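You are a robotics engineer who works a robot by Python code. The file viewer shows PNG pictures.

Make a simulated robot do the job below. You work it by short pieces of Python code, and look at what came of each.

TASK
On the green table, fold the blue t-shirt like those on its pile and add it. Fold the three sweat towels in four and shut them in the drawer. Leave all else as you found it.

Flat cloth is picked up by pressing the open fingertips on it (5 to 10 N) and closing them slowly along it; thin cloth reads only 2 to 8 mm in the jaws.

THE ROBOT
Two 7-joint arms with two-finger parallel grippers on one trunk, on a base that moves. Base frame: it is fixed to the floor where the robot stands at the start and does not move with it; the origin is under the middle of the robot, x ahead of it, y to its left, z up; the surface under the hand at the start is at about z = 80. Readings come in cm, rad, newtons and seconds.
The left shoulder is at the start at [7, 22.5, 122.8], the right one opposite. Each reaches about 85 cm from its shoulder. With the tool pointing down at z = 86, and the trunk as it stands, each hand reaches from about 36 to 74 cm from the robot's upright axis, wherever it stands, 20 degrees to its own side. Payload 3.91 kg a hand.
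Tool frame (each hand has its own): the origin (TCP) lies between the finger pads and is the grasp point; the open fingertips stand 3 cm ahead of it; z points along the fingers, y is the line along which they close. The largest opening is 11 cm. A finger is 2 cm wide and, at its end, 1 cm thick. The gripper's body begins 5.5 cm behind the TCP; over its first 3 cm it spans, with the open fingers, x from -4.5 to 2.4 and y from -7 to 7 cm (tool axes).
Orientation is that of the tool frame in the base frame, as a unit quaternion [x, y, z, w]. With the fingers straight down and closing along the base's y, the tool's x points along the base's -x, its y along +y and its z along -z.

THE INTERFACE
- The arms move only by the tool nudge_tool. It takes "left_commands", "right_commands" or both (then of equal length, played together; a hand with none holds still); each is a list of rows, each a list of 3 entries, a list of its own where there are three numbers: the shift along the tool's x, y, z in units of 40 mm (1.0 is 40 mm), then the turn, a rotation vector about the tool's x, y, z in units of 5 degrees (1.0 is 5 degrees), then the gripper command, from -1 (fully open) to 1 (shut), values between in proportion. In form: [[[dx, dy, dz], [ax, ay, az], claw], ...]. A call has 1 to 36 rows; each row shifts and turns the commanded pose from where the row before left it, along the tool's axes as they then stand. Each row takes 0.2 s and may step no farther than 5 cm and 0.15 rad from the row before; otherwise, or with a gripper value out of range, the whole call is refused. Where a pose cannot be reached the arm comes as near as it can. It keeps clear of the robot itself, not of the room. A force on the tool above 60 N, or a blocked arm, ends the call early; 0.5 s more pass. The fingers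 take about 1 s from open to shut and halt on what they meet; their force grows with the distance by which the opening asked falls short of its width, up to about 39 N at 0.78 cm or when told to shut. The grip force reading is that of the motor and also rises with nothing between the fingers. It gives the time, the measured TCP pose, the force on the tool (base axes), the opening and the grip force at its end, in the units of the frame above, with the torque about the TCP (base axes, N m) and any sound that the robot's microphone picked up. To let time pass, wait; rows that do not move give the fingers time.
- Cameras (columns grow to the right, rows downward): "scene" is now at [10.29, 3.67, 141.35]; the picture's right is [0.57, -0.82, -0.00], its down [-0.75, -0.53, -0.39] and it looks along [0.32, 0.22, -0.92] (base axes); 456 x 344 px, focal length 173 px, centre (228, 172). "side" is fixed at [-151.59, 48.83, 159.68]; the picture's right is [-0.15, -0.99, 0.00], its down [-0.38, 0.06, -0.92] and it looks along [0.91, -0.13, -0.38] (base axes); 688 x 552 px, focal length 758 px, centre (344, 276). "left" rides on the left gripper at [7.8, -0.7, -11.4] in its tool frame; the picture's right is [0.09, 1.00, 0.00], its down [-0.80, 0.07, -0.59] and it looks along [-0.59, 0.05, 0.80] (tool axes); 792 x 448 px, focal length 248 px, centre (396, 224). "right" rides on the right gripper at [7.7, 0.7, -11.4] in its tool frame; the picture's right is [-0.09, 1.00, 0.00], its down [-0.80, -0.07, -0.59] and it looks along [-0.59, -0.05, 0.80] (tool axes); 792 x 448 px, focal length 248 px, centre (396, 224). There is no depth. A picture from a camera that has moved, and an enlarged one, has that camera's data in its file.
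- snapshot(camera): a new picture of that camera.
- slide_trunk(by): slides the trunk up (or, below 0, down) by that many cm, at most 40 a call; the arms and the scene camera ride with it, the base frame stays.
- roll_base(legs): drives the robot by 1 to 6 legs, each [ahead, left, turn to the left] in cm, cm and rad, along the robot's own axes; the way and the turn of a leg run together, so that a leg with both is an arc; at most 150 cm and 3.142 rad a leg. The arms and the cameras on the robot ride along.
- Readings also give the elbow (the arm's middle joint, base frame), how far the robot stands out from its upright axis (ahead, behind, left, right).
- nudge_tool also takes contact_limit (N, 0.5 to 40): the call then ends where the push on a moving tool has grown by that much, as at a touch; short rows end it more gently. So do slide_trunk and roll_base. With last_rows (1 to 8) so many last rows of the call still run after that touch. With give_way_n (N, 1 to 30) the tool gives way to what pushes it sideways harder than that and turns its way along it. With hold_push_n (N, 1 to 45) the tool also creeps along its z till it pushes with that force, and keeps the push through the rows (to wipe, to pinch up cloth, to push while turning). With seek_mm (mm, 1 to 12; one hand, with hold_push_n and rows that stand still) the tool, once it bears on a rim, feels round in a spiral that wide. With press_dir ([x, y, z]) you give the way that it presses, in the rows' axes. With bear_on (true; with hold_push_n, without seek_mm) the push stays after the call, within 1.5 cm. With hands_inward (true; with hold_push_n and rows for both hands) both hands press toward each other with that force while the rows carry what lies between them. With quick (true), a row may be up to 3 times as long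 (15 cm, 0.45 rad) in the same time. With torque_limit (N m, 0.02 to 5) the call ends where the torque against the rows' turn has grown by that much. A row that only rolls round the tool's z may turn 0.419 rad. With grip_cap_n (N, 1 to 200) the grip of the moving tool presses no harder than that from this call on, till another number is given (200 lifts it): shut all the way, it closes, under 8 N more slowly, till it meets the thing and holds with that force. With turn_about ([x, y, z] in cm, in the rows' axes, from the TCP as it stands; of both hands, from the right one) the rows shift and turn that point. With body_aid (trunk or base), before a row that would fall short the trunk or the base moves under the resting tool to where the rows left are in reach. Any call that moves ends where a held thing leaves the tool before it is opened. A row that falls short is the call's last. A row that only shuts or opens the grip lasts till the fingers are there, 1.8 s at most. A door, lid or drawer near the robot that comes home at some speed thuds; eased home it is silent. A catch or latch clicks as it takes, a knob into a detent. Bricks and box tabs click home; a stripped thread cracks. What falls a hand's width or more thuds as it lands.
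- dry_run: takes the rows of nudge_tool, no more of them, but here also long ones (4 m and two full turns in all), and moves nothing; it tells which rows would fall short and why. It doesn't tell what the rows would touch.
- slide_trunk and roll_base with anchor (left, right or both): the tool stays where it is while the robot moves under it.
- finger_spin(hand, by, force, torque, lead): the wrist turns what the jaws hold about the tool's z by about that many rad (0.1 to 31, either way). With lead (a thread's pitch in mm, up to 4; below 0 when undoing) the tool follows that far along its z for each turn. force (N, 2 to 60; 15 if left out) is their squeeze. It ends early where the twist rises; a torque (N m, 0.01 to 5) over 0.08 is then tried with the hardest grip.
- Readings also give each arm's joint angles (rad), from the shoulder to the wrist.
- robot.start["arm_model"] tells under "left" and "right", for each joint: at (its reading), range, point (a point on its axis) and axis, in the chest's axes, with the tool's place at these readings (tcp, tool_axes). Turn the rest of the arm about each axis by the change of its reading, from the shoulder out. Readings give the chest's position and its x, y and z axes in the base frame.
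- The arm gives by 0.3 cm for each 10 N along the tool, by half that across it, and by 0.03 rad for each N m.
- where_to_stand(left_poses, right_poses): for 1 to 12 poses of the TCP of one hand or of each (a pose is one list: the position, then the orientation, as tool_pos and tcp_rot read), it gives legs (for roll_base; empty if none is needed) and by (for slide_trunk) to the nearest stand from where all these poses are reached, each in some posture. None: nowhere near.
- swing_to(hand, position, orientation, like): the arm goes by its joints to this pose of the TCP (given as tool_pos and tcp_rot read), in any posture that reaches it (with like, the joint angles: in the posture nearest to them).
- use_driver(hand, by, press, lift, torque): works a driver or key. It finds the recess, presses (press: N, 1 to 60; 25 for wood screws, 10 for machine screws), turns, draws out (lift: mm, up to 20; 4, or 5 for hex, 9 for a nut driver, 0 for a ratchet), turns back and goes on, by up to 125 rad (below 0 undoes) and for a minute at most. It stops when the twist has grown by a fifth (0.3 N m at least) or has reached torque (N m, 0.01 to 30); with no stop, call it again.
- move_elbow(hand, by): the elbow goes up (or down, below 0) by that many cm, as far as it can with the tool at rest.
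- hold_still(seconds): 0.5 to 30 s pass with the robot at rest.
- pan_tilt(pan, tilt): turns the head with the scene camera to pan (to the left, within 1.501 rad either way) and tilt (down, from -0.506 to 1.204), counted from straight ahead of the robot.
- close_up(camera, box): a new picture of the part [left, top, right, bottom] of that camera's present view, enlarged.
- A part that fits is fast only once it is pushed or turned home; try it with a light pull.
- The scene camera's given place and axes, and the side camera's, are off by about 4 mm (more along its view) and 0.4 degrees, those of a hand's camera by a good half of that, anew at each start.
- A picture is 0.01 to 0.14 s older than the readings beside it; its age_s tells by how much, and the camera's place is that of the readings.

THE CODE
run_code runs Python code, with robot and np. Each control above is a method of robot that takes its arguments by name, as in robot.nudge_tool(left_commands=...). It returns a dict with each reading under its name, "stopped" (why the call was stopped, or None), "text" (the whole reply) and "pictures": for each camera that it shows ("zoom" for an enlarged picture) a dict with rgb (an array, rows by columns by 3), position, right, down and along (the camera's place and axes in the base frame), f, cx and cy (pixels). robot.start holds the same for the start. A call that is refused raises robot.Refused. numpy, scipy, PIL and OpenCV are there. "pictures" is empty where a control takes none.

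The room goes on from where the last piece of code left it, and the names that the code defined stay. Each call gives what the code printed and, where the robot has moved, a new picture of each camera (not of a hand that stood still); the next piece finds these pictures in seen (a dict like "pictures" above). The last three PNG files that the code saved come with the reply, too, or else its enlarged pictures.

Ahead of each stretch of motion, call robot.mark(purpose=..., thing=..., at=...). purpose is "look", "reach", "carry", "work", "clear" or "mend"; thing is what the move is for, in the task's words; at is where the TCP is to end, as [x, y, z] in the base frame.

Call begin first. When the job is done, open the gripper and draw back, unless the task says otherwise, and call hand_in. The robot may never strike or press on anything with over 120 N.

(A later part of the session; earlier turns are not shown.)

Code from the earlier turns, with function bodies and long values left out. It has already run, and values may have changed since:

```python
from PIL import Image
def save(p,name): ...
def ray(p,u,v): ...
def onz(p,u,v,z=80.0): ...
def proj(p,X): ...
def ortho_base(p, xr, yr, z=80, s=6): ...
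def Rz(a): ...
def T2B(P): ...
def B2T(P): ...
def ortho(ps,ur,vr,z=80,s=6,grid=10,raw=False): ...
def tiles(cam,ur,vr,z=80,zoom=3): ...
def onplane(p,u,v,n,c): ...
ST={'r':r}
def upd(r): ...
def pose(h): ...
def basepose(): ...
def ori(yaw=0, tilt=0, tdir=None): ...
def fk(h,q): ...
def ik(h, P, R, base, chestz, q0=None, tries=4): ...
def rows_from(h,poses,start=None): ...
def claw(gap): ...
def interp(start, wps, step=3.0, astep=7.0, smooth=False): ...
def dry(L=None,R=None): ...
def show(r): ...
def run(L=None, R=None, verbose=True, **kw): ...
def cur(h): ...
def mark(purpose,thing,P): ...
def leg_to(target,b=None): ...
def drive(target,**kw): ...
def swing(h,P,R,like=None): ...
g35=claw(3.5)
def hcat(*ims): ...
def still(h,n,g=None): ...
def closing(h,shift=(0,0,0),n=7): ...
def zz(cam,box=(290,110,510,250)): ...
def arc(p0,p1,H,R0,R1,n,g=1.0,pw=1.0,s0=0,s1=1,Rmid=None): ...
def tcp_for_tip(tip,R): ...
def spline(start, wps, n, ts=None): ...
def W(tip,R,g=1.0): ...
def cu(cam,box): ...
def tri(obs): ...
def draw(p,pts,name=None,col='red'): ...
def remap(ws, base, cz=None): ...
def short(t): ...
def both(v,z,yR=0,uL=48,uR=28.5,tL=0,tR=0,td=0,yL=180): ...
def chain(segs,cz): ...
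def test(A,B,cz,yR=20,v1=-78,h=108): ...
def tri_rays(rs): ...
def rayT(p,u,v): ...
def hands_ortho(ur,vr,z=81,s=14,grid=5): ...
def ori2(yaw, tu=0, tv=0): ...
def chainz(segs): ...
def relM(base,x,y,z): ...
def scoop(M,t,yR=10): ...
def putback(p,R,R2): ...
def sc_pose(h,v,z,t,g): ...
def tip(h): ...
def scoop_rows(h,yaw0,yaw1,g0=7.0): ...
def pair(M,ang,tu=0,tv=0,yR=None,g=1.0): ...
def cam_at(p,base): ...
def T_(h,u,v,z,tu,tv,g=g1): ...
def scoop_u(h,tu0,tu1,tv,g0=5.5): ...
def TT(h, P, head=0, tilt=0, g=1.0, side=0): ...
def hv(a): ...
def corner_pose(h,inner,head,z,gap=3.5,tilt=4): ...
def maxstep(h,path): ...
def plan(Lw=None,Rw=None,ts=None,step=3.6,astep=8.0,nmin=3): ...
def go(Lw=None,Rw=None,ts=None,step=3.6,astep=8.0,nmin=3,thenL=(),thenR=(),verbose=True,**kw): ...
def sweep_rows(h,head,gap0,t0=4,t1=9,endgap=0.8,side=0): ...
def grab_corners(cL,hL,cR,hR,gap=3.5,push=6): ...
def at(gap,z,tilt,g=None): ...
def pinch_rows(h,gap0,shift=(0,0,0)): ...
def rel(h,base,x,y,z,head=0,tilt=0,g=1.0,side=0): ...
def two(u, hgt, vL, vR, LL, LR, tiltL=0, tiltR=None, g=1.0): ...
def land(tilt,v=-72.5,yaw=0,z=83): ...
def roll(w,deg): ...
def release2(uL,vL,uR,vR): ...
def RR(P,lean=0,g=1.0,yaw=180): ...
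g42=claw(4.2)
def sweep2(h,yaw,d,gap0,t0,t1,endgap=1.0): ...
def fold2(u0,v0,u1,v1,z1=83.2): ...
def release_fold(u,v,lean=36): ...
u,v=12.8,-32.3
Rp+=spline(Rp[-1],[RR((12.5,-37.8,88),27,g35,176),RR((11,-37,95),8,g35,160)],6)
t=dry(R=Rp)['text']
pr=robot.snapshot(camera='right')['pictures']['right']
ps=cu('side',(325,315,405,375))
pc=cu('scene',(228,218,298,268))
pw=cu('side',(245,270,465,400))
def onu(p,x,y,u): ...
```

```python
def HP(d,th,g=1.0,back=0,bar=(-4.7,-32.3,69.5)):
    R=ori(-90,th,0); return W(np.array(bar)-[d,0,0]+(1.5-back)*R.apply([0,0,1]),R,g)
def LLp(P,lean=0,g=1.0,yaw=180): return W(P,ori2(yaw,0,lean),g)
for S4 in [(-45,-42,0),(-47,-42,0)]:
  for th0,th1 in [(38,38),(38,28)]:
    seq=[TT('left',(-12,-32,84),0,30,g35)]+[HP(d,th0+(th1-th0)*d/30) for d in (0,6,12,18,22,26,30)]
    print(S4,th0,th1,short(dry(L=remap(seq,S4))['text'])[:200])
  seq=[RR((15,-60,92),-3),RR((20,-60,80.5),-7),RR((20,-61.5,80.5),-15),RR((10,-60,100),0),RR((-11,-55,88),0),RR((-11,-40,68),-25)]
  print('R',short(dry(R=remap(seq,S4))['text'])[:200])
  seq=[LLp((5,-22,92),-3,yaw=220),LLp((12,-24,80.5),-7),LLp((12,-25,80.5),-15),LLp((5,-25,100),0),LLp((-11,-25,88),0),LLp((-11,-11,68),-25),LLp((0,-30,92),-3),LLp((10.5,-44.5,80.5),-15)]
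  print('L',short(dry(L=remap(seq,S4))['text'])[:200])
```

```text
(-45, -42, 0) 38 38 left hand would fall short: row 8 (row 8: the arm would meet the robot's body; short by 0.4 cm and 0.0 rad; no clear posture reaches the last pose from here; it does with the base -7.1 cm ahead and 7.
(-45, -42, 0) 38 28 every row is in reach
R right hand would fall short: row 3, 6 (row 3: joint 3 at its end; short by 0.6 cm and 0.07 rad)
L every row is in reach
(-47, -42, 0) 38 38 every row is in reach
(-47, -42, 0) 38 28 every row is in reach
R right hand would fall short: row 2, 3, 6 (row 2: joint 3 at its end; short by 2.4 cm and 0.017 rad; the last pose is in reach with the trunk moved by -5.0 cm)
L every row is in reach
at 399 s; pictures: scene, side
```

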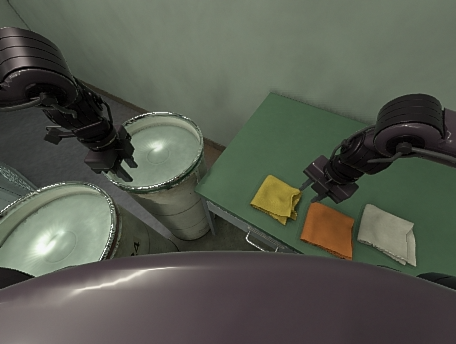

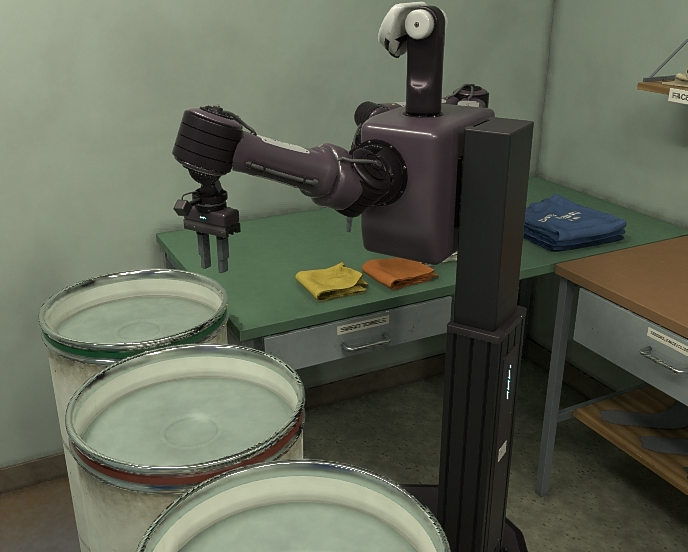

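```python
mark('reach','drawer handle',(-5.6,-32.3,70.7))
S4=(-46,-42,0)
r=drive(S4)
g3=claw(3.2)
Lw=[TT('left',(-10,-26,86),0,20,g3),HP(0,38,g3,back=6)]
r=go(Lw,None,step=3.4)
pl=cu('left',(250,70,550,240)); save(pl,'a.png')
ps=cu('side',(325,295,425,375)); save(ps,'b.png')
```

```text
t=401.1 stopped=None base=[-45.92 -41.62   0.09] chest=122.8
 left p=[ -7.82 -14.67 104.05] yaw=-90 z=[-0.    0.01 -1.  ] F=[ 0.63 -0.   -0.4 ] gap=3.52 gf=0.1 q=[ 2.41  1.07 -2.25  2.21 -1.42  0.34  1.02] elb=[-27.27   6.26 134.06]
 right p=[-11.72 -66.25  97.81] yaw=129 z=[ 0.07  0.11 -0.99] F=[-0.28  0.1   0.2 ] gap=3.45 gf=0.1 q=[ 1.84  1.31 -1.81  2.39 -1.4   0.05  0.39] elb=[-29.81 -92.96 125.12]
t=404.0 stopped=None base=[-45.93 -41.62   0.09] chest=123.0
 left p=[ -9.24 -32.4   75.35] yaw=-90 z=[ 0.62 -0.   -0.79] F=[-0.44 -0.06 -0.4 ] gap=3.21 gf=0.0 q=[ 1.36  0.34 -2.38  1.97 -0.68 -1.17  1.42] elb=[-11.36 -10.74 115.76]
 right p=[-11.56 -66.22  97.87] yaw=129 z=[ 0.07  0.11 -0.99] F=[0.54 0.35 0.2 ] gap=3.45 gf=0.1 q=[ 1.84  1.31 -1.81  2.39 -1.4   0.05  0.39] elb=[-29.81 -92.96 125.12]
  >left joints allow a turn about the tool's z of: [4.887, -4.887]
at 404 s; pictures: scene, right, left, side, a.png, b.png
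```

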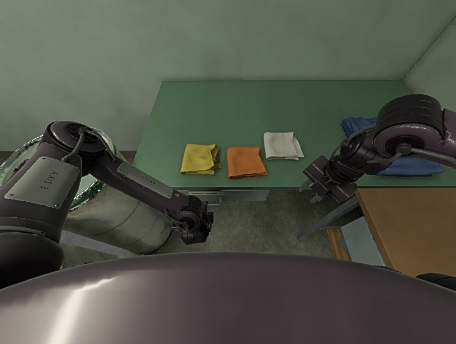

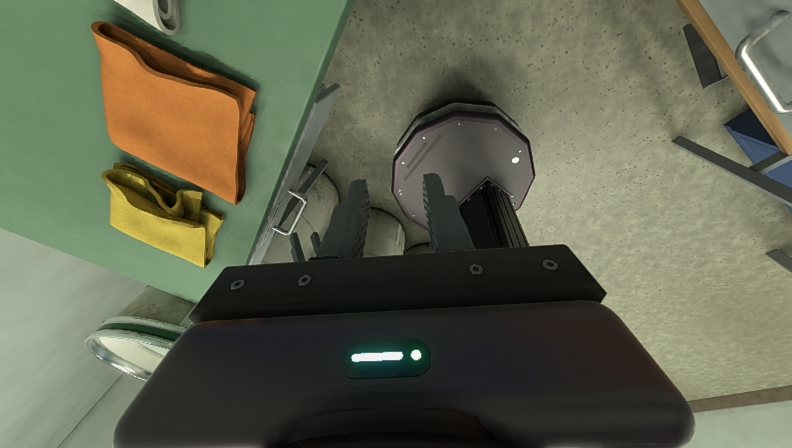

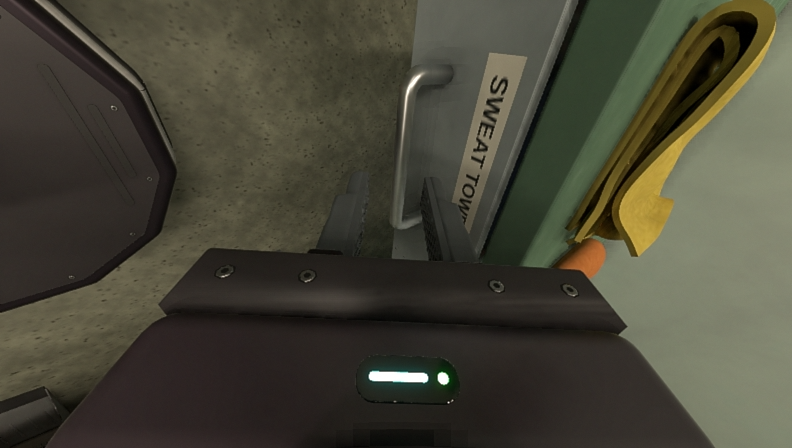

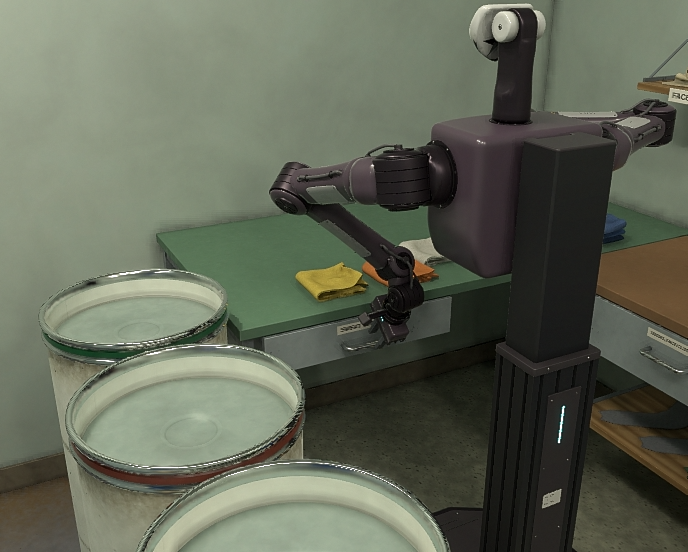

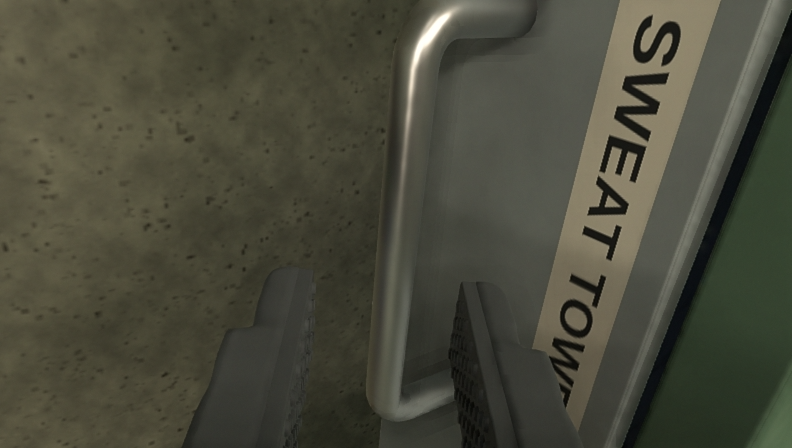

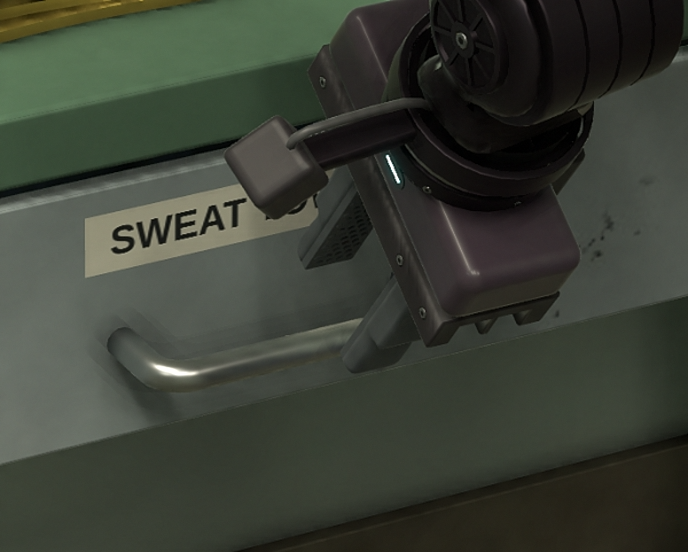

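```python
p,Rm=pose('left')
def plane_y(p_,x,y,zt):
    o,d=ray(p_,x,y); o=B2T(o); d=B2T(np.array(d)+T2B(np.zeros(3))); o=Rm.inv().apply(o-p); d=Rm.inv().apply(d); return o+d*(zt-o[2])/d[2]
for xy in [(414,90),(403,200),(390,350)]: print(plane_y(pl,*xy,7.5))
print(Rm.inv().apply(np.array([-4.7,-32.3,69.5])-p))
print(tri([(ps,172,376),(pl,432,32)]), tri([(ps,120,341),(pl,520,16)]))
# bar as the meet of two viewing planes
def vplane(p_,a,b_):
    o,d1=ray(p_,*a);_,d2=ray(p_,*b_); n=np.cross(d1,d2); n=B2T(n/np.linalg.norm(n)+T2B(np.zeros(3))); return n,n@B2T(o)
n1,c1=vplane(pl,(414,90),(390,350)); n2,c2=vplane(ps,(200,372),(335,341))
print(np.linalg.solve([[n1[0],n1[2]],[n2[0],n2[2]]],[c1+32.3*n1[1],c2+32.3*n2[1]]))
```

```text
[4.09 0.41 7.5 ]
[1.13 0.43 7.5 ]
[-4.    0.53  7.5 ]
[ 0.12 -0.04  7.4 ]
(array([ -3.59, -27.05,  69.37]), [0.03, 0.03]) (array([ -0.19, -26.67,  69.3 ]), [0.02, 0.02])
[-3.9  69.36]
at 404 s; pictures: none, as the robot has not moved
```

```python
BAR=(-4.05,-32.4,69.45)
mark('reach','drawer handle',HP(0,38,bar=BAR)[0])
Lp=interp(cur('left'),[HP(0,38,g3,back=2.5,bar=BAR)+(2,),HP(0,38,claw(2.8),bar=BAR)+(2,)])
Lp+=[HP(0,38,1.0,bar=BAR)]*2
r=run(L=Lp)
save(cu('left',(250,70,550,240)),'a.png')
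if 0.7<r['left_finger_gap']<1.8:
    mark('work','drawer',HP(28,38,bar=BAR)[0])
    p,Rm,g=cur('left')
    ds=np.cumsum([0.5,1,1.5]+[2]*8+[1.5,1])
    r=run(L=[(p-[d,0,0],Rm,1.0) for d in ds],give_way_n=10)
save(cu('side',(245,250,505,420)),'b.png')
```

```text
t=405.9 stopped=None base=[-45.93 -41.61   0.09] chest=123.0
 left p=[ -5.06 -32.25  70.72] yaw=-90 z=[ 0.62  0.   -0.79] F=[1.94 1.98 0.1 ] gap=1.20 gf=38.2 q=[ 1.32  0.3  -2.44  1.76 -0.42 -1.04  1.22] elb=[-11.36 -11.52 113.93]
 right p=[-11.55 -66.18  97.87] yaw=129 z=[ 0.07  0.11 -0.99] F=[ 0.16 -0.16  0.2 ] gap=3.45 gf=0.0 q=[ 1.84  1.31 -1.81  2.39 -1.41  0.05  0.4 ] elb=[-29.81 -92.96 125.12]
  >left joints allow a turn about the tool's z of: [4.363, -4.712]
t=409.0 stopped=None base=[-45.93 -41.62   0.09] chest=122.9
 left p=[-26.43 -32.41  70.71] yaw=-89 z=[ 0.62  0.01 -0.79] F=[ 2.74 -2.51 -1.8 ] gap=1.20 gf=39.0 q=[ 0.98  0.24 -2.55  1.99 -0.35 -1.6   1.29] elb=[-15.26 -13.27 105.16]
 right p=[-11.56 -66.21  97.87] yaw=129 z=[ 0.07  0.11 -0.99] F=[-0.44  0.57 -0.2 ] gap=3.45 gf=0.0 q=[ 1.84  1.31 -1.81  2.39 -1.41  0.05  0.4 ] elb=[-29.6  -92.99 124.98]
  >left joints allow a turn about the tool's z of: [1.571, -1.745]
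at 409 s; pictures: scene, left, side, a.png, b.png
```

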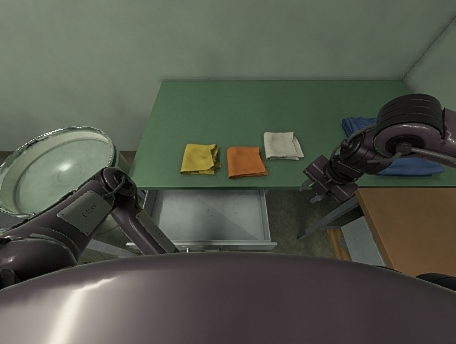

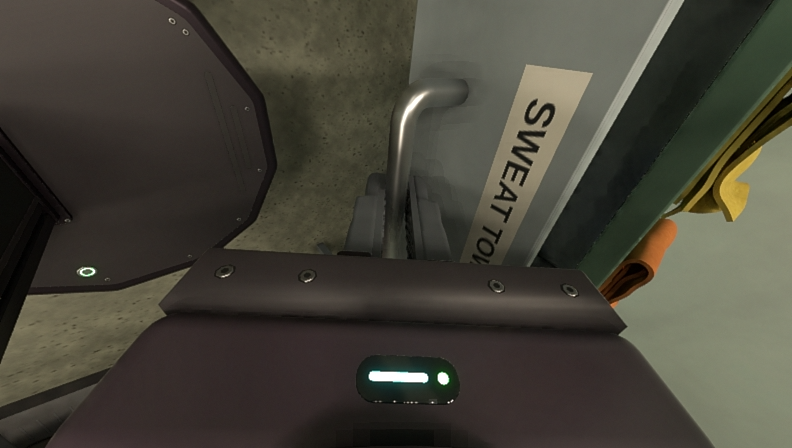

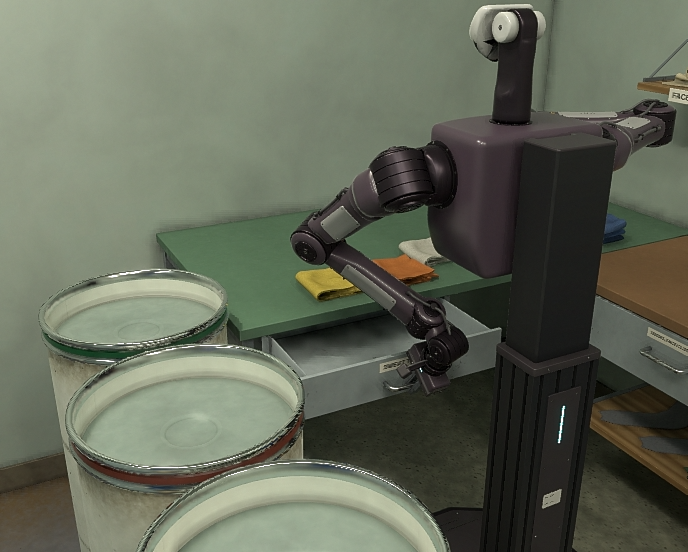

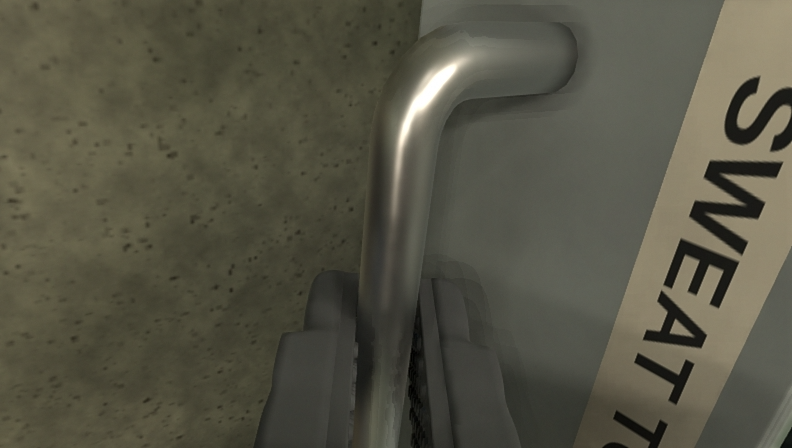

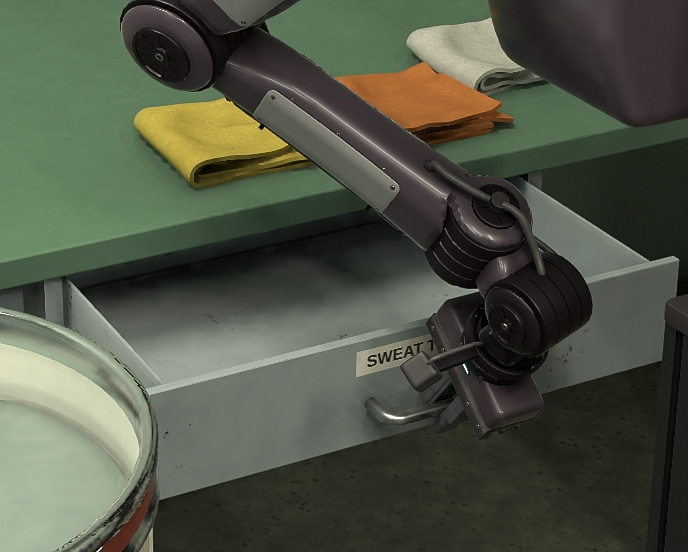

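```python
ps=cu('side',(255,295,505,395)); 
def bright(p,g=0.6): return Image.fromarray((255*(p['rgb']/255.)**g).astype('u1'))
bright(cu('side',(258,305,378,390))).save('a.png')
pc=cu('scene',(120,165,290,262)); bright(pc,0.8).save('b.png')
pr=robot.snapshot(camera='right')['pictures']['right']; bright(pr,0.8).save('c.png')
```

```text
at 409 s; pictures: a.png, b.png, c.png
```

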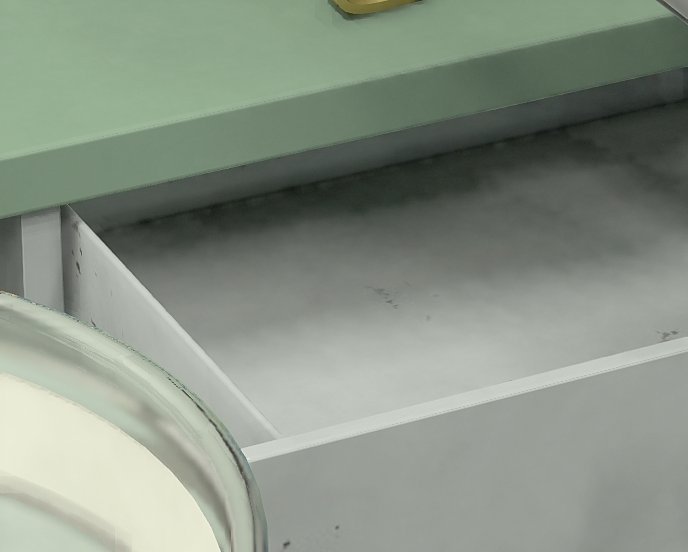

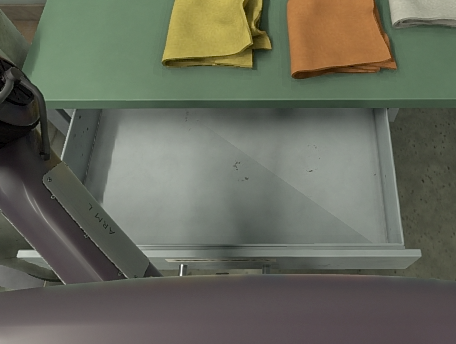

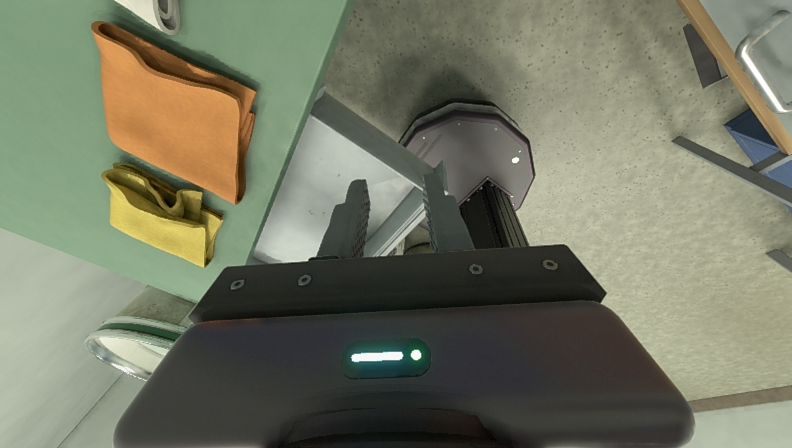

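```python
pa=cu('side',(258,305,378,390))
def on_plane(p_,x,y,ax,val):
    o,d=ray(p_,x,y); o=B2T(o); d=B2T(np.array(d)+T2B(np.zeros(3))); return o+d*(val-o[ax])/d[ax]
for z in (74.5,75.5):
    print(z,'Lwall top',on_plane(pc,75,112,2,z),on_plane(pc,62,158,2,z),on_plane(pa,70,208,2,z),on_plane(pa,276,436,2,z))
    print(z,'Rwall top',on_plane(pc,386,112,2,z),on_plane(pc,403,243,2,z),on_plane(pr,323,93,2,z),on_plane(pr,421,162,2,z))
    print(z,'front inner',on_plane(pc,300,244,2,z),on_plane(pc,300,250,2,z),on_plane(pc,300,256,2,z))
for z in (66,67,68):
    print(z,'floor L',on_plane(pc,100,115,2,z),on_plane(pc,84,180,2,z),'R',on_plane(pc,374,112,2,z),on_plane(pc,389,241,2,z),on_plane(pr,312,115,2,z),on_plane(pr,416,186,2,z),'back',on_plane(pa,105,230,2,z),on_plane(pa,680,103,2,z))
print('under table',on_plane(pa,350,138,0,-0.3),on_plane(pa,350,93,0,-0.3))
```

```text
74.5 Lwall top [-0.23 -7.   74.5 ] [-8.03 -6.95 74.5 ] [ 3.2  -8.48 74.5 ] [-18.46  -8.33  74.5 ]
74.5 Rwall top [ -0.21 -57.44  74.5 ] [-20.34 -57.58  74.5 ] [ -0.83 -60.06  74.5 ] [-16.75 -60.07  74.5 ]
74.5 front inner [-20.48 -43.28  74.5 ] [-21.27 -43.27  74.5 ] [-22.04 -43.26  74.5 ]
75.5 Lwall top [-0.72 -7.51 75.5 ] [-8.41 -7.47 75.5 ] [ 1.36 -7.78 75.5 ] [-20.04  -7.63  75.5 ]
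75.5 Rwall top [ -0.7  -57.21  75.5 ] [-20.53 -57.35  75.5 ] [ -1.04 -60.47  75.5 ] [-16.5  -60.47  75.5 ]
75.5 front inner [-20.67 -43.26  75.5 ] [-21.45 -43.25  75.5 ] [-22.21 -43.24  75.5 ]
66 floor L [ 3.33 -7.33 66.  ] [-8.7  -7.29 66.  ] R [  3.96 -57.19  66.  ] [-18.39 -57.38  66.  ] [  1.21 -52.27  66.  ] [-21.24 -51.99  66.  ] back [ 15.97 -15.05  66.  ] [ 15.65 -45.64  66.  ]
67 floor L [ 2.85 -7.78 67.  ] [-9.02 -7.74 67.  ] R [  3.47 -56.99  67.  ] [-18.59 -57.18  67.  ] [  0.99 -52.77  67.  ] [-20.93 -52.5   67.  ] back [ 14.17 -14.34  67.  ] [ 13.85 -44.61  67.  ]
68 floor L [ 2.37 -8.23 68.  ] [-9.35 -8.2  68.  ] R [  2.98 -56.79  68.  ] [-18.79 -56.98  68.  ] [  0.78 -53.28  68.  ] [-20.62 -53.02  68.  ] back [ 12.36 -13.63  68.  ] [ 12.04 -43.57  68.  ]
under table [ -0.3  -20.14  76.76] [ -0.3  -20.17  78.9 ]
at 409 s; pictures: 902_zoom.png
```

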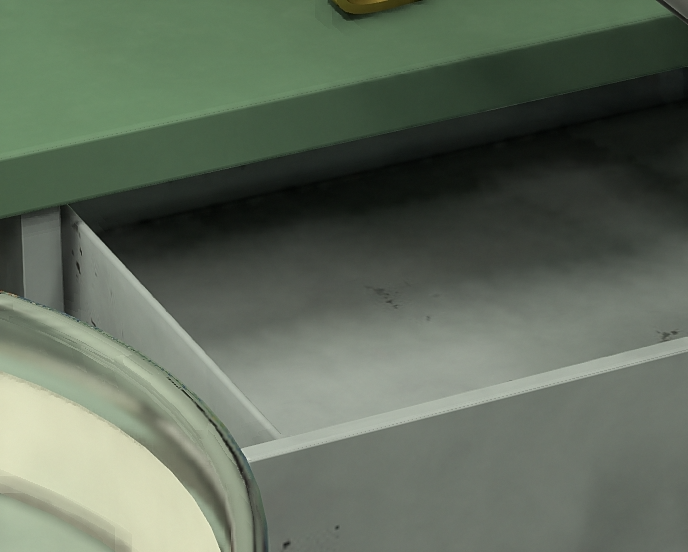

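```python
p,Rm,g=cur('left')
Lp=[(p-[d,0,0],Rm,1.0) for d in np.arange(1,7.6,0.93)]
t=dry(L=Lp)['text']; print(t)
assert 'every row' in t
mark('work','drawer',Lp[-1][0])
r=run(L=Lp,contact_limit=12)
pc=cu('scene',(120,165,290,262)); bright(pc,0.8).save('b.png')
```

```text
every row is in reach
t=412.6 stopped=stopped in row 8 (left hand): the force on the tool changed by as much as was asked; the commanded pose now lies on the row's line, as far along as the tool got base=[-45.95 -41.62   0.09] chest=123.0
 left p=[-33.11 -32.28  70.74] yaw=-90 z=[ 0.62  0.   -0.78] F=[ 2.9 -1.4 -0.6] gap=1.20 gf=38.9 q=[ 0.82  0.19 -2.56  1.97 -0.43 -1.76  1.4 ] elb=[-18.37 -14.5  101.28]
 right p=[-11.57 -66.21  97.87] yaw=129 z=[ 0.07  0.11 -0.99] F=[ 0.22 -0.6   0.6 ] gap=3.45 gf=0.0 q=[ 1.84  1.31 -1.81  2.39 -1.4   0.05  0.39] elb=[-29.6  -92.99 124.98]
  >left joints allow a turn about the tool's z of: [0.873, -1.571]
  >stopped in row 8 (left hand): the force on the tool changed by as much as was asked; the commanded pose now lies on the row's line, as far along as the tool got
at 413 s; pictures: scene, left, side, b.png
```

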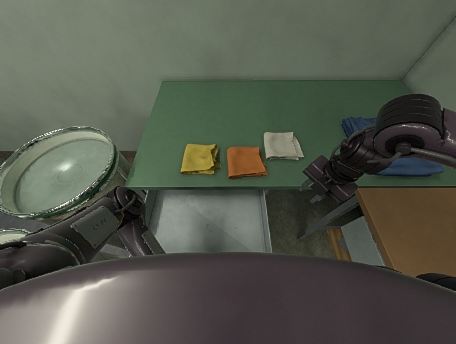

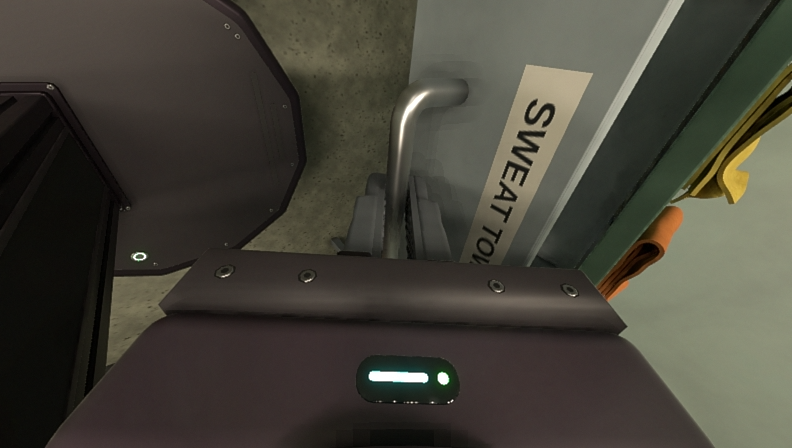

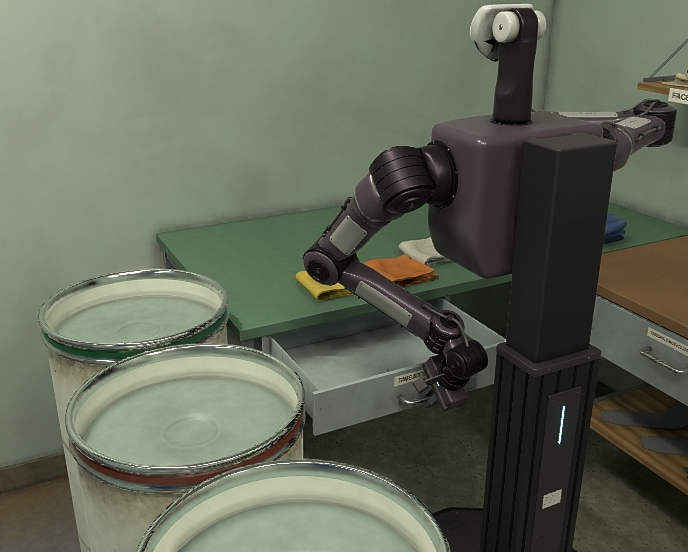

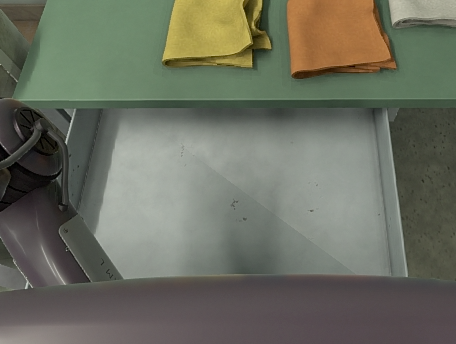

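```python
D=28.05
mark('clear','drawer handle',HP(D,38,back=2.5,bar=BAR)[0])
p,Rm,g=cur('left')
L1=[(p,Rm,claw(2.4)),(p,Rm,claw(3.2)),(p-0.8*Rm.apply([0,0,1]),Rm,claw(3.2))]
Lw=[HP(D,36,claw(3.2),back=3,bar=BAR),TT('left',(-31.5,-30.5,79),0,26,g35),TT('left',(-14,-25,89),-20,10,g42),LLp((5,-23,89.5),-6,g42,205),LLp((12.3,-23.3,86),-11,g42)]
L2=spline(L1[-1],Lw,24,[0,1.5,4.5,11,18,22])
print(maxstep('left',L1+L2)); t=dry(L=L1+L2)['text']; print(short(t))
if 'every row' in t:
    run(L=L1+L2[:5],verbose=False)
    mark('reach','yellow sweat towel',Lw[-1][0])
    r=run(L=L2[5:])
    pl=robot.snapshot(camera='left')['pictures']['left']
    ps=tiles('scene',(0,24),(-42,-16),zoom=4)
    hcat(ortho(pl,(-2,26),(-44,-14),s=18,grid=5,z=81.3),ortho(ps,(-2,26),(-44,-14),s=18,grid=5,z=81.3)).save('a.png')
```

```text
(np.float64(3.5527519926082567), np.float64(5.958984565511352))
left hand would fall short: row 8, 9, 10, 11, 12, 13, 14, 15, 16, 17, 18, 19, 20, 21, 22, 23, 24 (row 8: the arm would meet the robot's body; short by 1.6 cm and 0.035 rad)
at 413 s; pictures: scene, side
```

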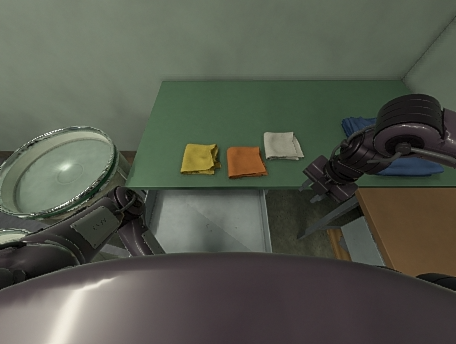

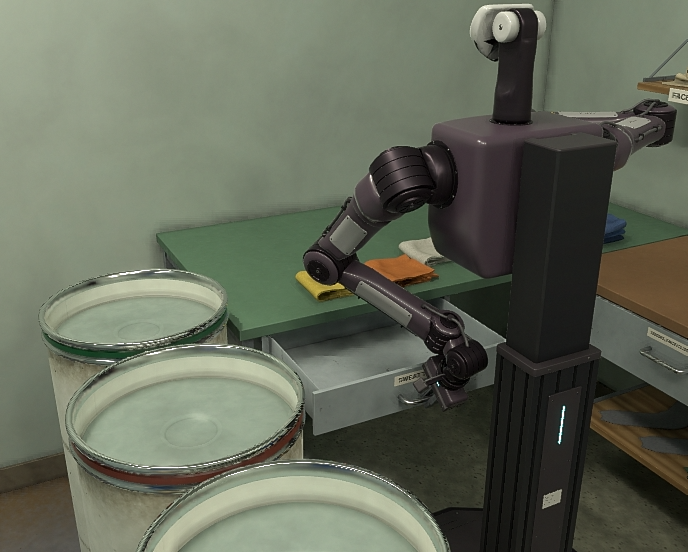

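```python
for vv,zz_ in [(-20,75),(-17,75)]:
    Lw=[HP(D,37,claw(3.2),back=3,bar=BAR),TT('left',(-32.6,-26,72.5),0,33,g35),TT('left',(-31.5,vv,zz_+2),0,26,g35),TT('left',(-25,vv+1,82),-4,18,g42),TT('left',(-10,vv,89),-30,8,g42),LLp((5,-22,89.5),-6,g42,205),LLp((12.3,-23.3,86),-11,g42)]
    L2=spline(L1[-1],Lw,25,[0,1.5,3.5,6.3,9,14,19,23])
    print(maxstep('left',L1+L2)); t=dry(L=L1+L2)['text']; print(short(t))
    if 'every row' in t: break
if 'every row' in t:
    run(L=L1+L2[:7],verbose=False)
    mark('reach','yellow sweat towel',Lw[-1][0])
    r=run(L=L2[7:])
    pl=robot.snapshot(camera='left')['pictures']['left']
    ps=tiles('scene',(0,24),(-42,-16),zoom=4)
    hcat(ortho(pl,(-2,26),(-44,-14),s=18,grid=5,z=81.3),ortho(ps,(-2,26),(-44,-14),s=18,grid=5,z=81.3)).save('a.png')
```

```text
(np.float64(3.4071182083547193), np.float64(6.505269859469064))
left hand would fall short: row 11, 12, 13, 14, 15, 16, 17, 18, 19, 20, 21, 22, 23, 24, 25, 26, 27, 28 (row 11: the arm would meet the robot's body; short by 1.9 cm and 0.035 rad)
(np.float64(3.86617169097889), np.float64(6.505269859469064))
left hand would fall short: row 10, 11, 12, 13, 14, 15, 16, 17, 18, 19, 20, 21, 22, 23, 24, 25, 26, 27, 28 (row 10: joint 3, 5 at its end; short by 2.4 cm and 0.052 rad)
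at 413 s; pictures: scene, side
```

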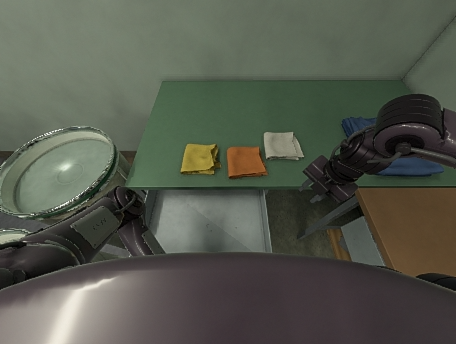

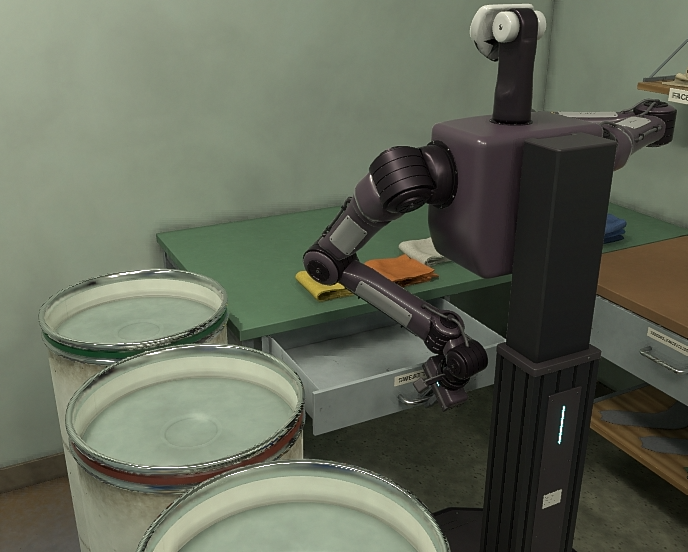

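```python
cz=ST['r']['chest position'][2]; b=basepose()
Lb=interp(L1[-1],[HP(D,38,claw(3.2),back=3,bar=BAR)+(2,)])
up=lambda w,dz:(w[0]+[0,0,dz],w[1],w[2])
for dz in (9,):
    start=up(Lb[-1],dz)
    Lw=[TT('left',(-24,-30,81.5),0,28,g35),TT('left',(-10,-26,88),-22,12,g42),LLp((5,-23,89.5),-6,g42,205),LLp((12.3,-23.3,86),-11,g42)]
    L2=spline(start,Lw,18,[0,3,8,14,18])
    t=dry(L=L1+Lb+remap(L2,b,cz+dz))['text']; print(dz,short(t))
    # later poses at that height
    seq=[LLp((12.3,-24.5,80.6),-22),LLp((5,-20,98),-5,yaw=220),TT('left',(-5,-16,84),0,25),TT('left',(-9,-16,77),0,30),TT('left',(-18,-16,68.3),0,10),TT('left',(-12,-25,85),-30,0),LLp((10.5,-44.5,80.6),-22),LLp((3,-38,98),-5,yaw=220),TT('left',(-5,-32,84),0,25),TT('left',(-9,-32,77),0,30),TT('left',(-18,-32,68.3),0,10),TT('left',(-28,-32,80),0,20),HP(D,38,bar=BAR),HP(0,38,bar=BAR)]
    print(short(dry(L=L1+Lb+remap(L2[::3]+seq,b,cz+dz))['text']))
```

```text
9 every row is in reach
left hand would fall short: row 24, 25 (row 24: joint 3 at its end; short by 2.1 cm and 0.035 rad)
at 413 s; pictures: scene, side
```

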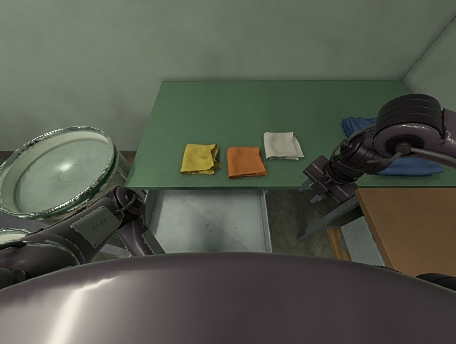

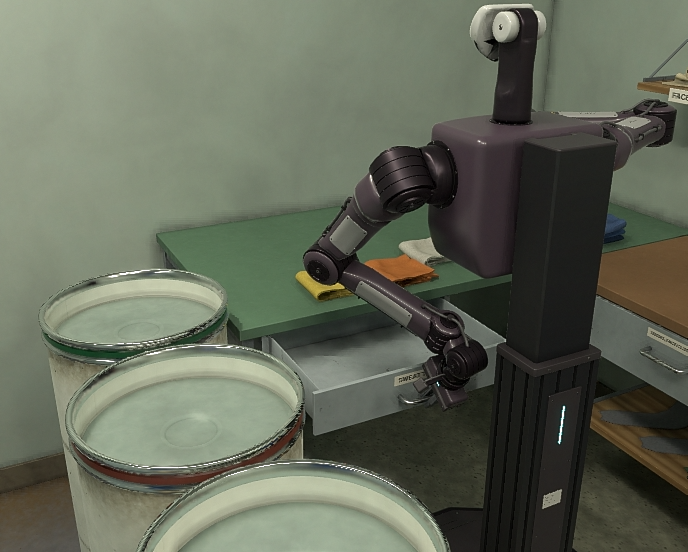

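```python
mark('clear','drawer handle',up(Lb[-1],9)[0])
run(L=L1+Lb,verbose=False)
print(tip('left'),ST['r']['left_finger_gap'],ST['r']['left_ft_force'])
r=upd(robot.slide_trunk(by=9)); print(r['stopped'],tip('left'))
mark('reach','yellow sweat towel',Lw[-1][0])
r=go(Lw,None,step=3.4)
pl=robot.snapshot(camera='left')['pictures']['left']
ps=tiles('scene',(0,24),(-42,-16),zoom=4)
hcat(ortho(pl,(-2,26),(-44,-14),s=18,grid=5,z=81.3),ortho(ps,(-2,26),(-44,-14),s=18,grid=5,z=81.3)).save('a.png')
```

```text
[-33.06 -32.36  70.9 ] 3.18 [-0.2, -0.6, 0.7]
None [-33.16 -32.4   79.77]
t=420.5 stopped=None base=[-45.93 -41.62   0.09] chest=131.9
 left p=[ 12.54 -22.94  88.82] yaw=180 z=[-0.   -0.18 -0.98] F=[-0.15  1.11  0.3 ] gap=4.17 gf=0.1 q=[ 1.55  0.43 -2.22  1.11 -0.82  0.39 -0.76] elb=[-10.97  -7.99 130.31]
 right p=[-11.58 -66.34 106.81] yaw=129 z=[ 0.07  0.11 -0.99] F=[-0.41 -0.6  -0.9 ] gap=3.45 gf=0.0 q=[ 1.84  1.32 -1.81  2.4  -1.41  0.05  0.4 ] elb=[-29.7  -92.74 134.08]
  >left joints allow a turn about the tool's z of: [2.443, -4.363]
at 420 s; pictures: scene, right, left, side, a.png
```

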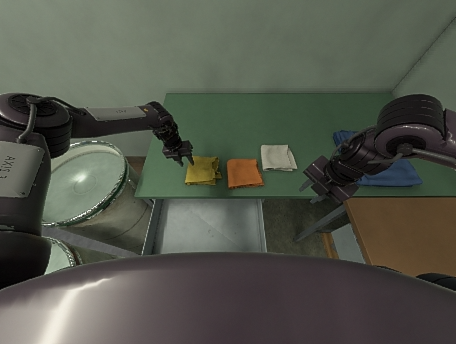

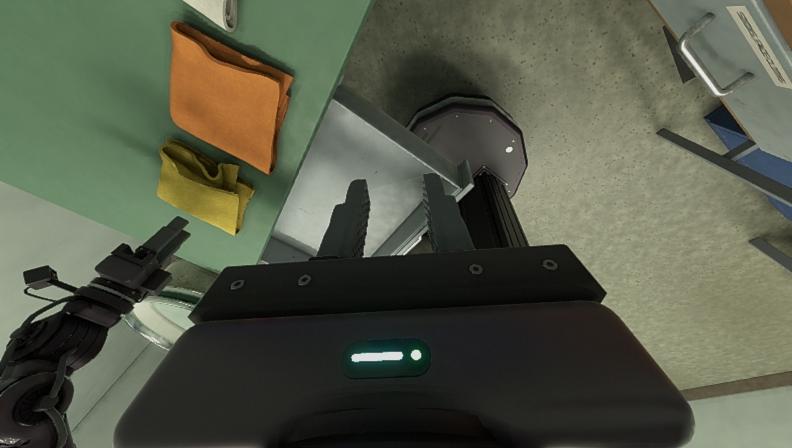

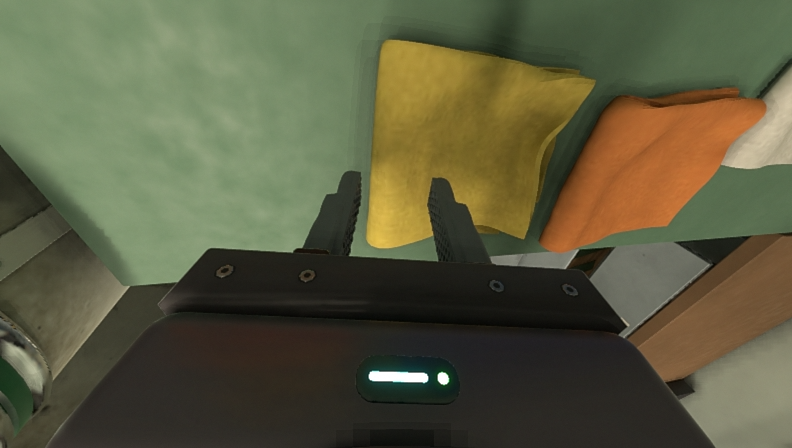

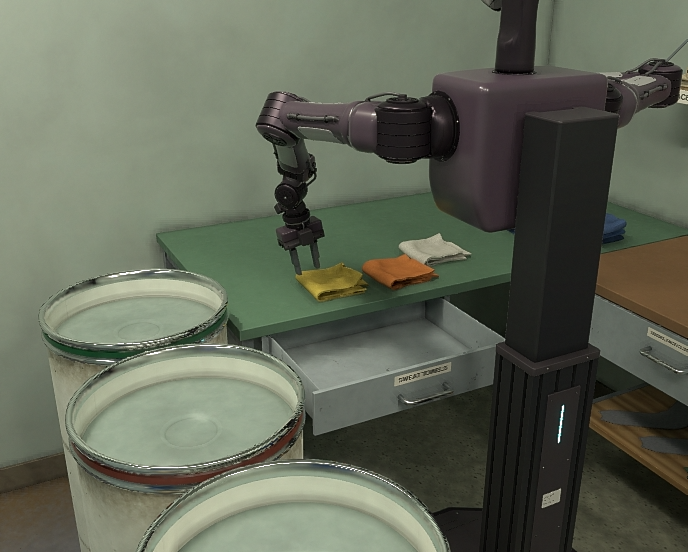

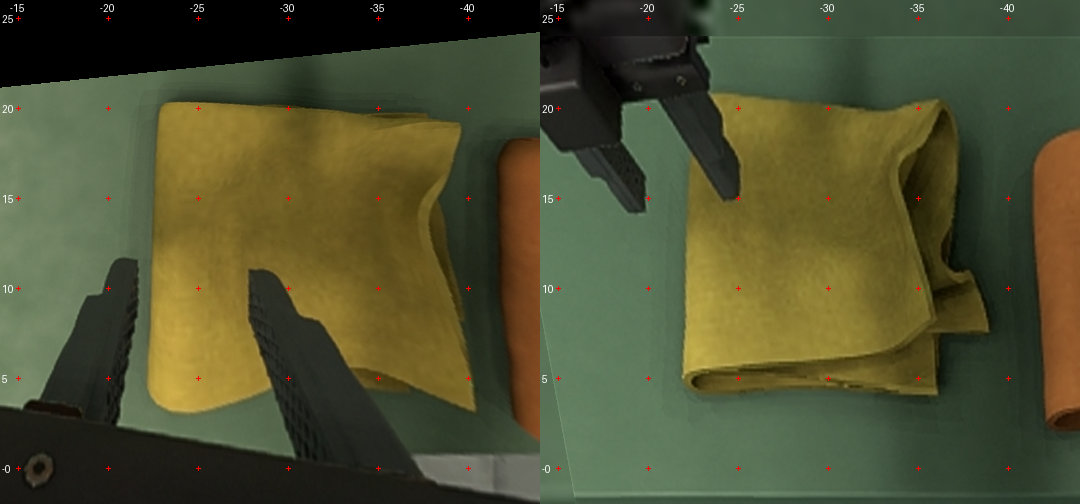

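```python
gap=4.4
mark('reach','yellow sweat towel',(12.5,-23.3,83.6))
Lp=interp(cur('left'),[LLp((12.5,-21.8-gap/2,81.3),-12,claw(gap))+(4,)])
run(L=Lp,verbose=False)
r=run(L=still('left',4),hold_push_n=7)
print(tip('left'))
hcat(zz('left'),Image.fromarray(cu('side',(285,250,375,315))['rgb'])).save('a.png')
```

```text
t=423.8 stopped=None base=[-45.93 -41.62   0.09] chest=131.9
 left p=[ 12.37 -23.24  83.64] yaw=-180 z=[ 0.   -0.21 -0.98] F=[0.26 0.44 2.9 ] gap=4.35 gf=0.0 q=[ 1.42  0.38 -2.22  0.97 -0.73  0.4  -0.79] elb=[-11.    -9.59 126.64]
 right p=[-11.59 -66.14 106.72] yaw=129 z=[ 0.07  0.11 -0.99] F=[ 1.26 -0.01 -0.5 ] gap=3.45 gf=0.0 q=[ 1.84  1.32 -1.81  2.39 -1.41  0.05  0.4 ] elb=[-29.7  -92.74 134.08]
  >left joints allow a turn about the tool's z of: [2.443, -6.283]
[ 12.38 -23.88  80.71]
at 424 s; pictures: scene, left, side, a.png
```

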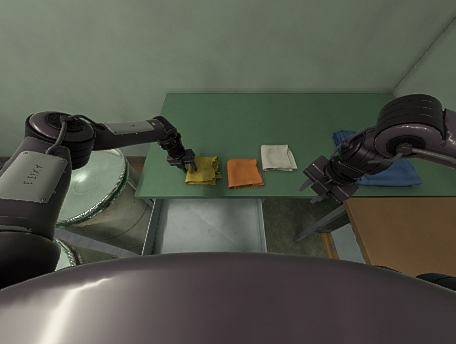

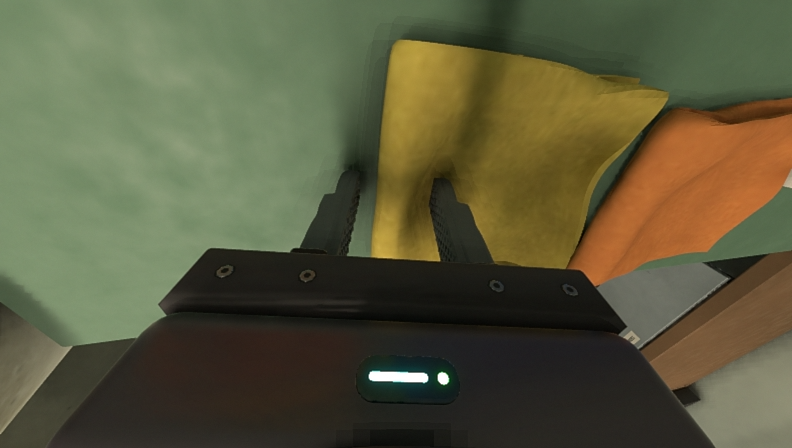

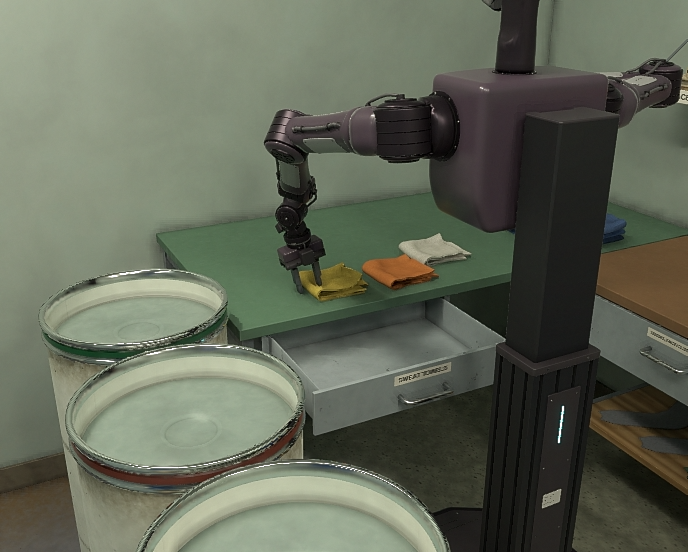

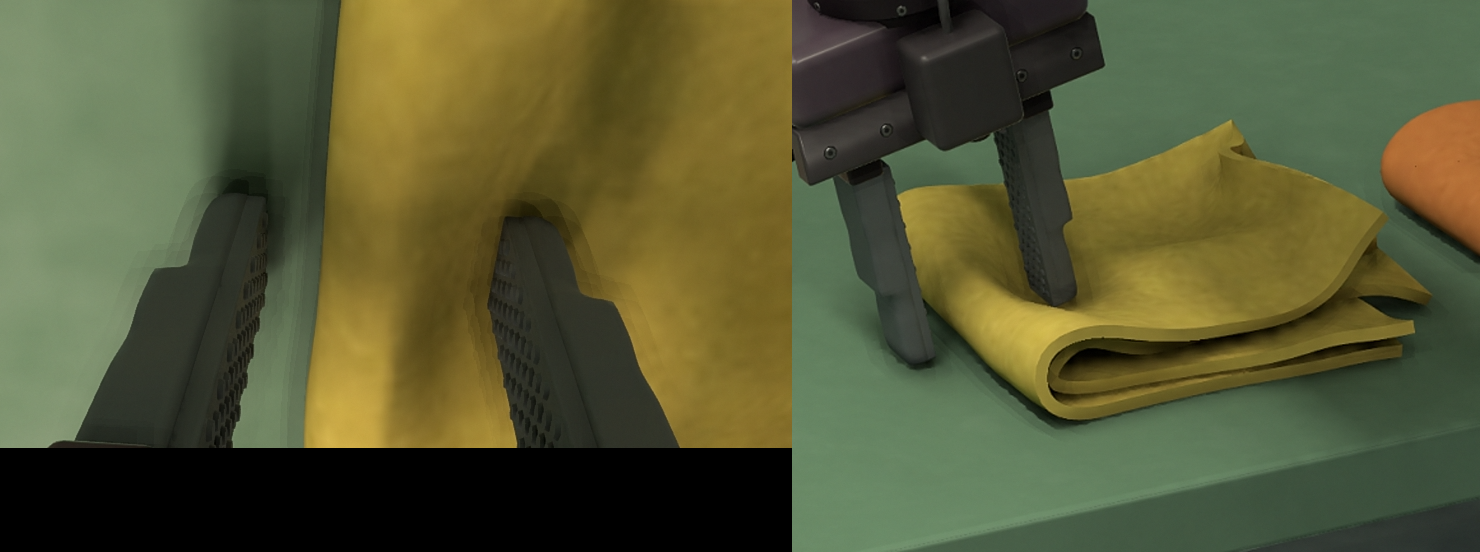

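```python
def sweep3(h,yaw,d,gap0,t0,t1,endgap=1.4,last=1.9):
    p=tip(h); inner=p+hv(d)*gap0/2
    gaps=list(np.arange(gap0-0.6,last,-0.6)); geo=[gap0,gap0]+gaps+[endgap]; cl=[claw(x) for x in gaps]+[1.0,1.0,1.0]; rows=[]
    for k,(ga,c) in enumerate(zip(geo,cl)):
        s=(k+1)/len(geo); rows.append(W(inner-hv(d)*ga/2,ori(yaw,t0+(t1-t0)*s,d),c))
    return rows+[rows[-1]]*2
r=run(L=sweep3('left',180,-90,4.4,12,22),hold_push_n=6)
print(tip('left'))
hcat(zz('left'),Image.fromarray(cu('side',(285,250,375,315))['rgb'])).save('a.png')
```

```text
t=425.8 stopped=None base=[-45.93 -41.62   0.09] chest=131.9
 left p=[ 12.43 -24.23  84.03] yaw=-180 z=[ 0.01 -0.37 -0.93] F=[0.16 0.79 8.  ] gap=0.87 gf=38.8 q=[ 1.38  0.44 -2.16  0.97 -0.65  0.5  -0.83] elb=[-11.87  -8.03 125.72]
 right p=[-11.58 -66.14 106.69] yaw=129 z=[ 0.07  0.11 -0.99] F=[0.67 0.72 0.1 ] gap=3.45 gf=0.0 q=[ 1.84  1.31 -1.81  2.39 -1.41  0.05  0.4 ] elb=[-29.73 -92.73 134.24]
  >left joints allow a turn about the tool's z of: [2.443, -6.283]
[ 12.45 -25.35  81.24]
at 426 s; pictures: scene, left, side, a.png
```

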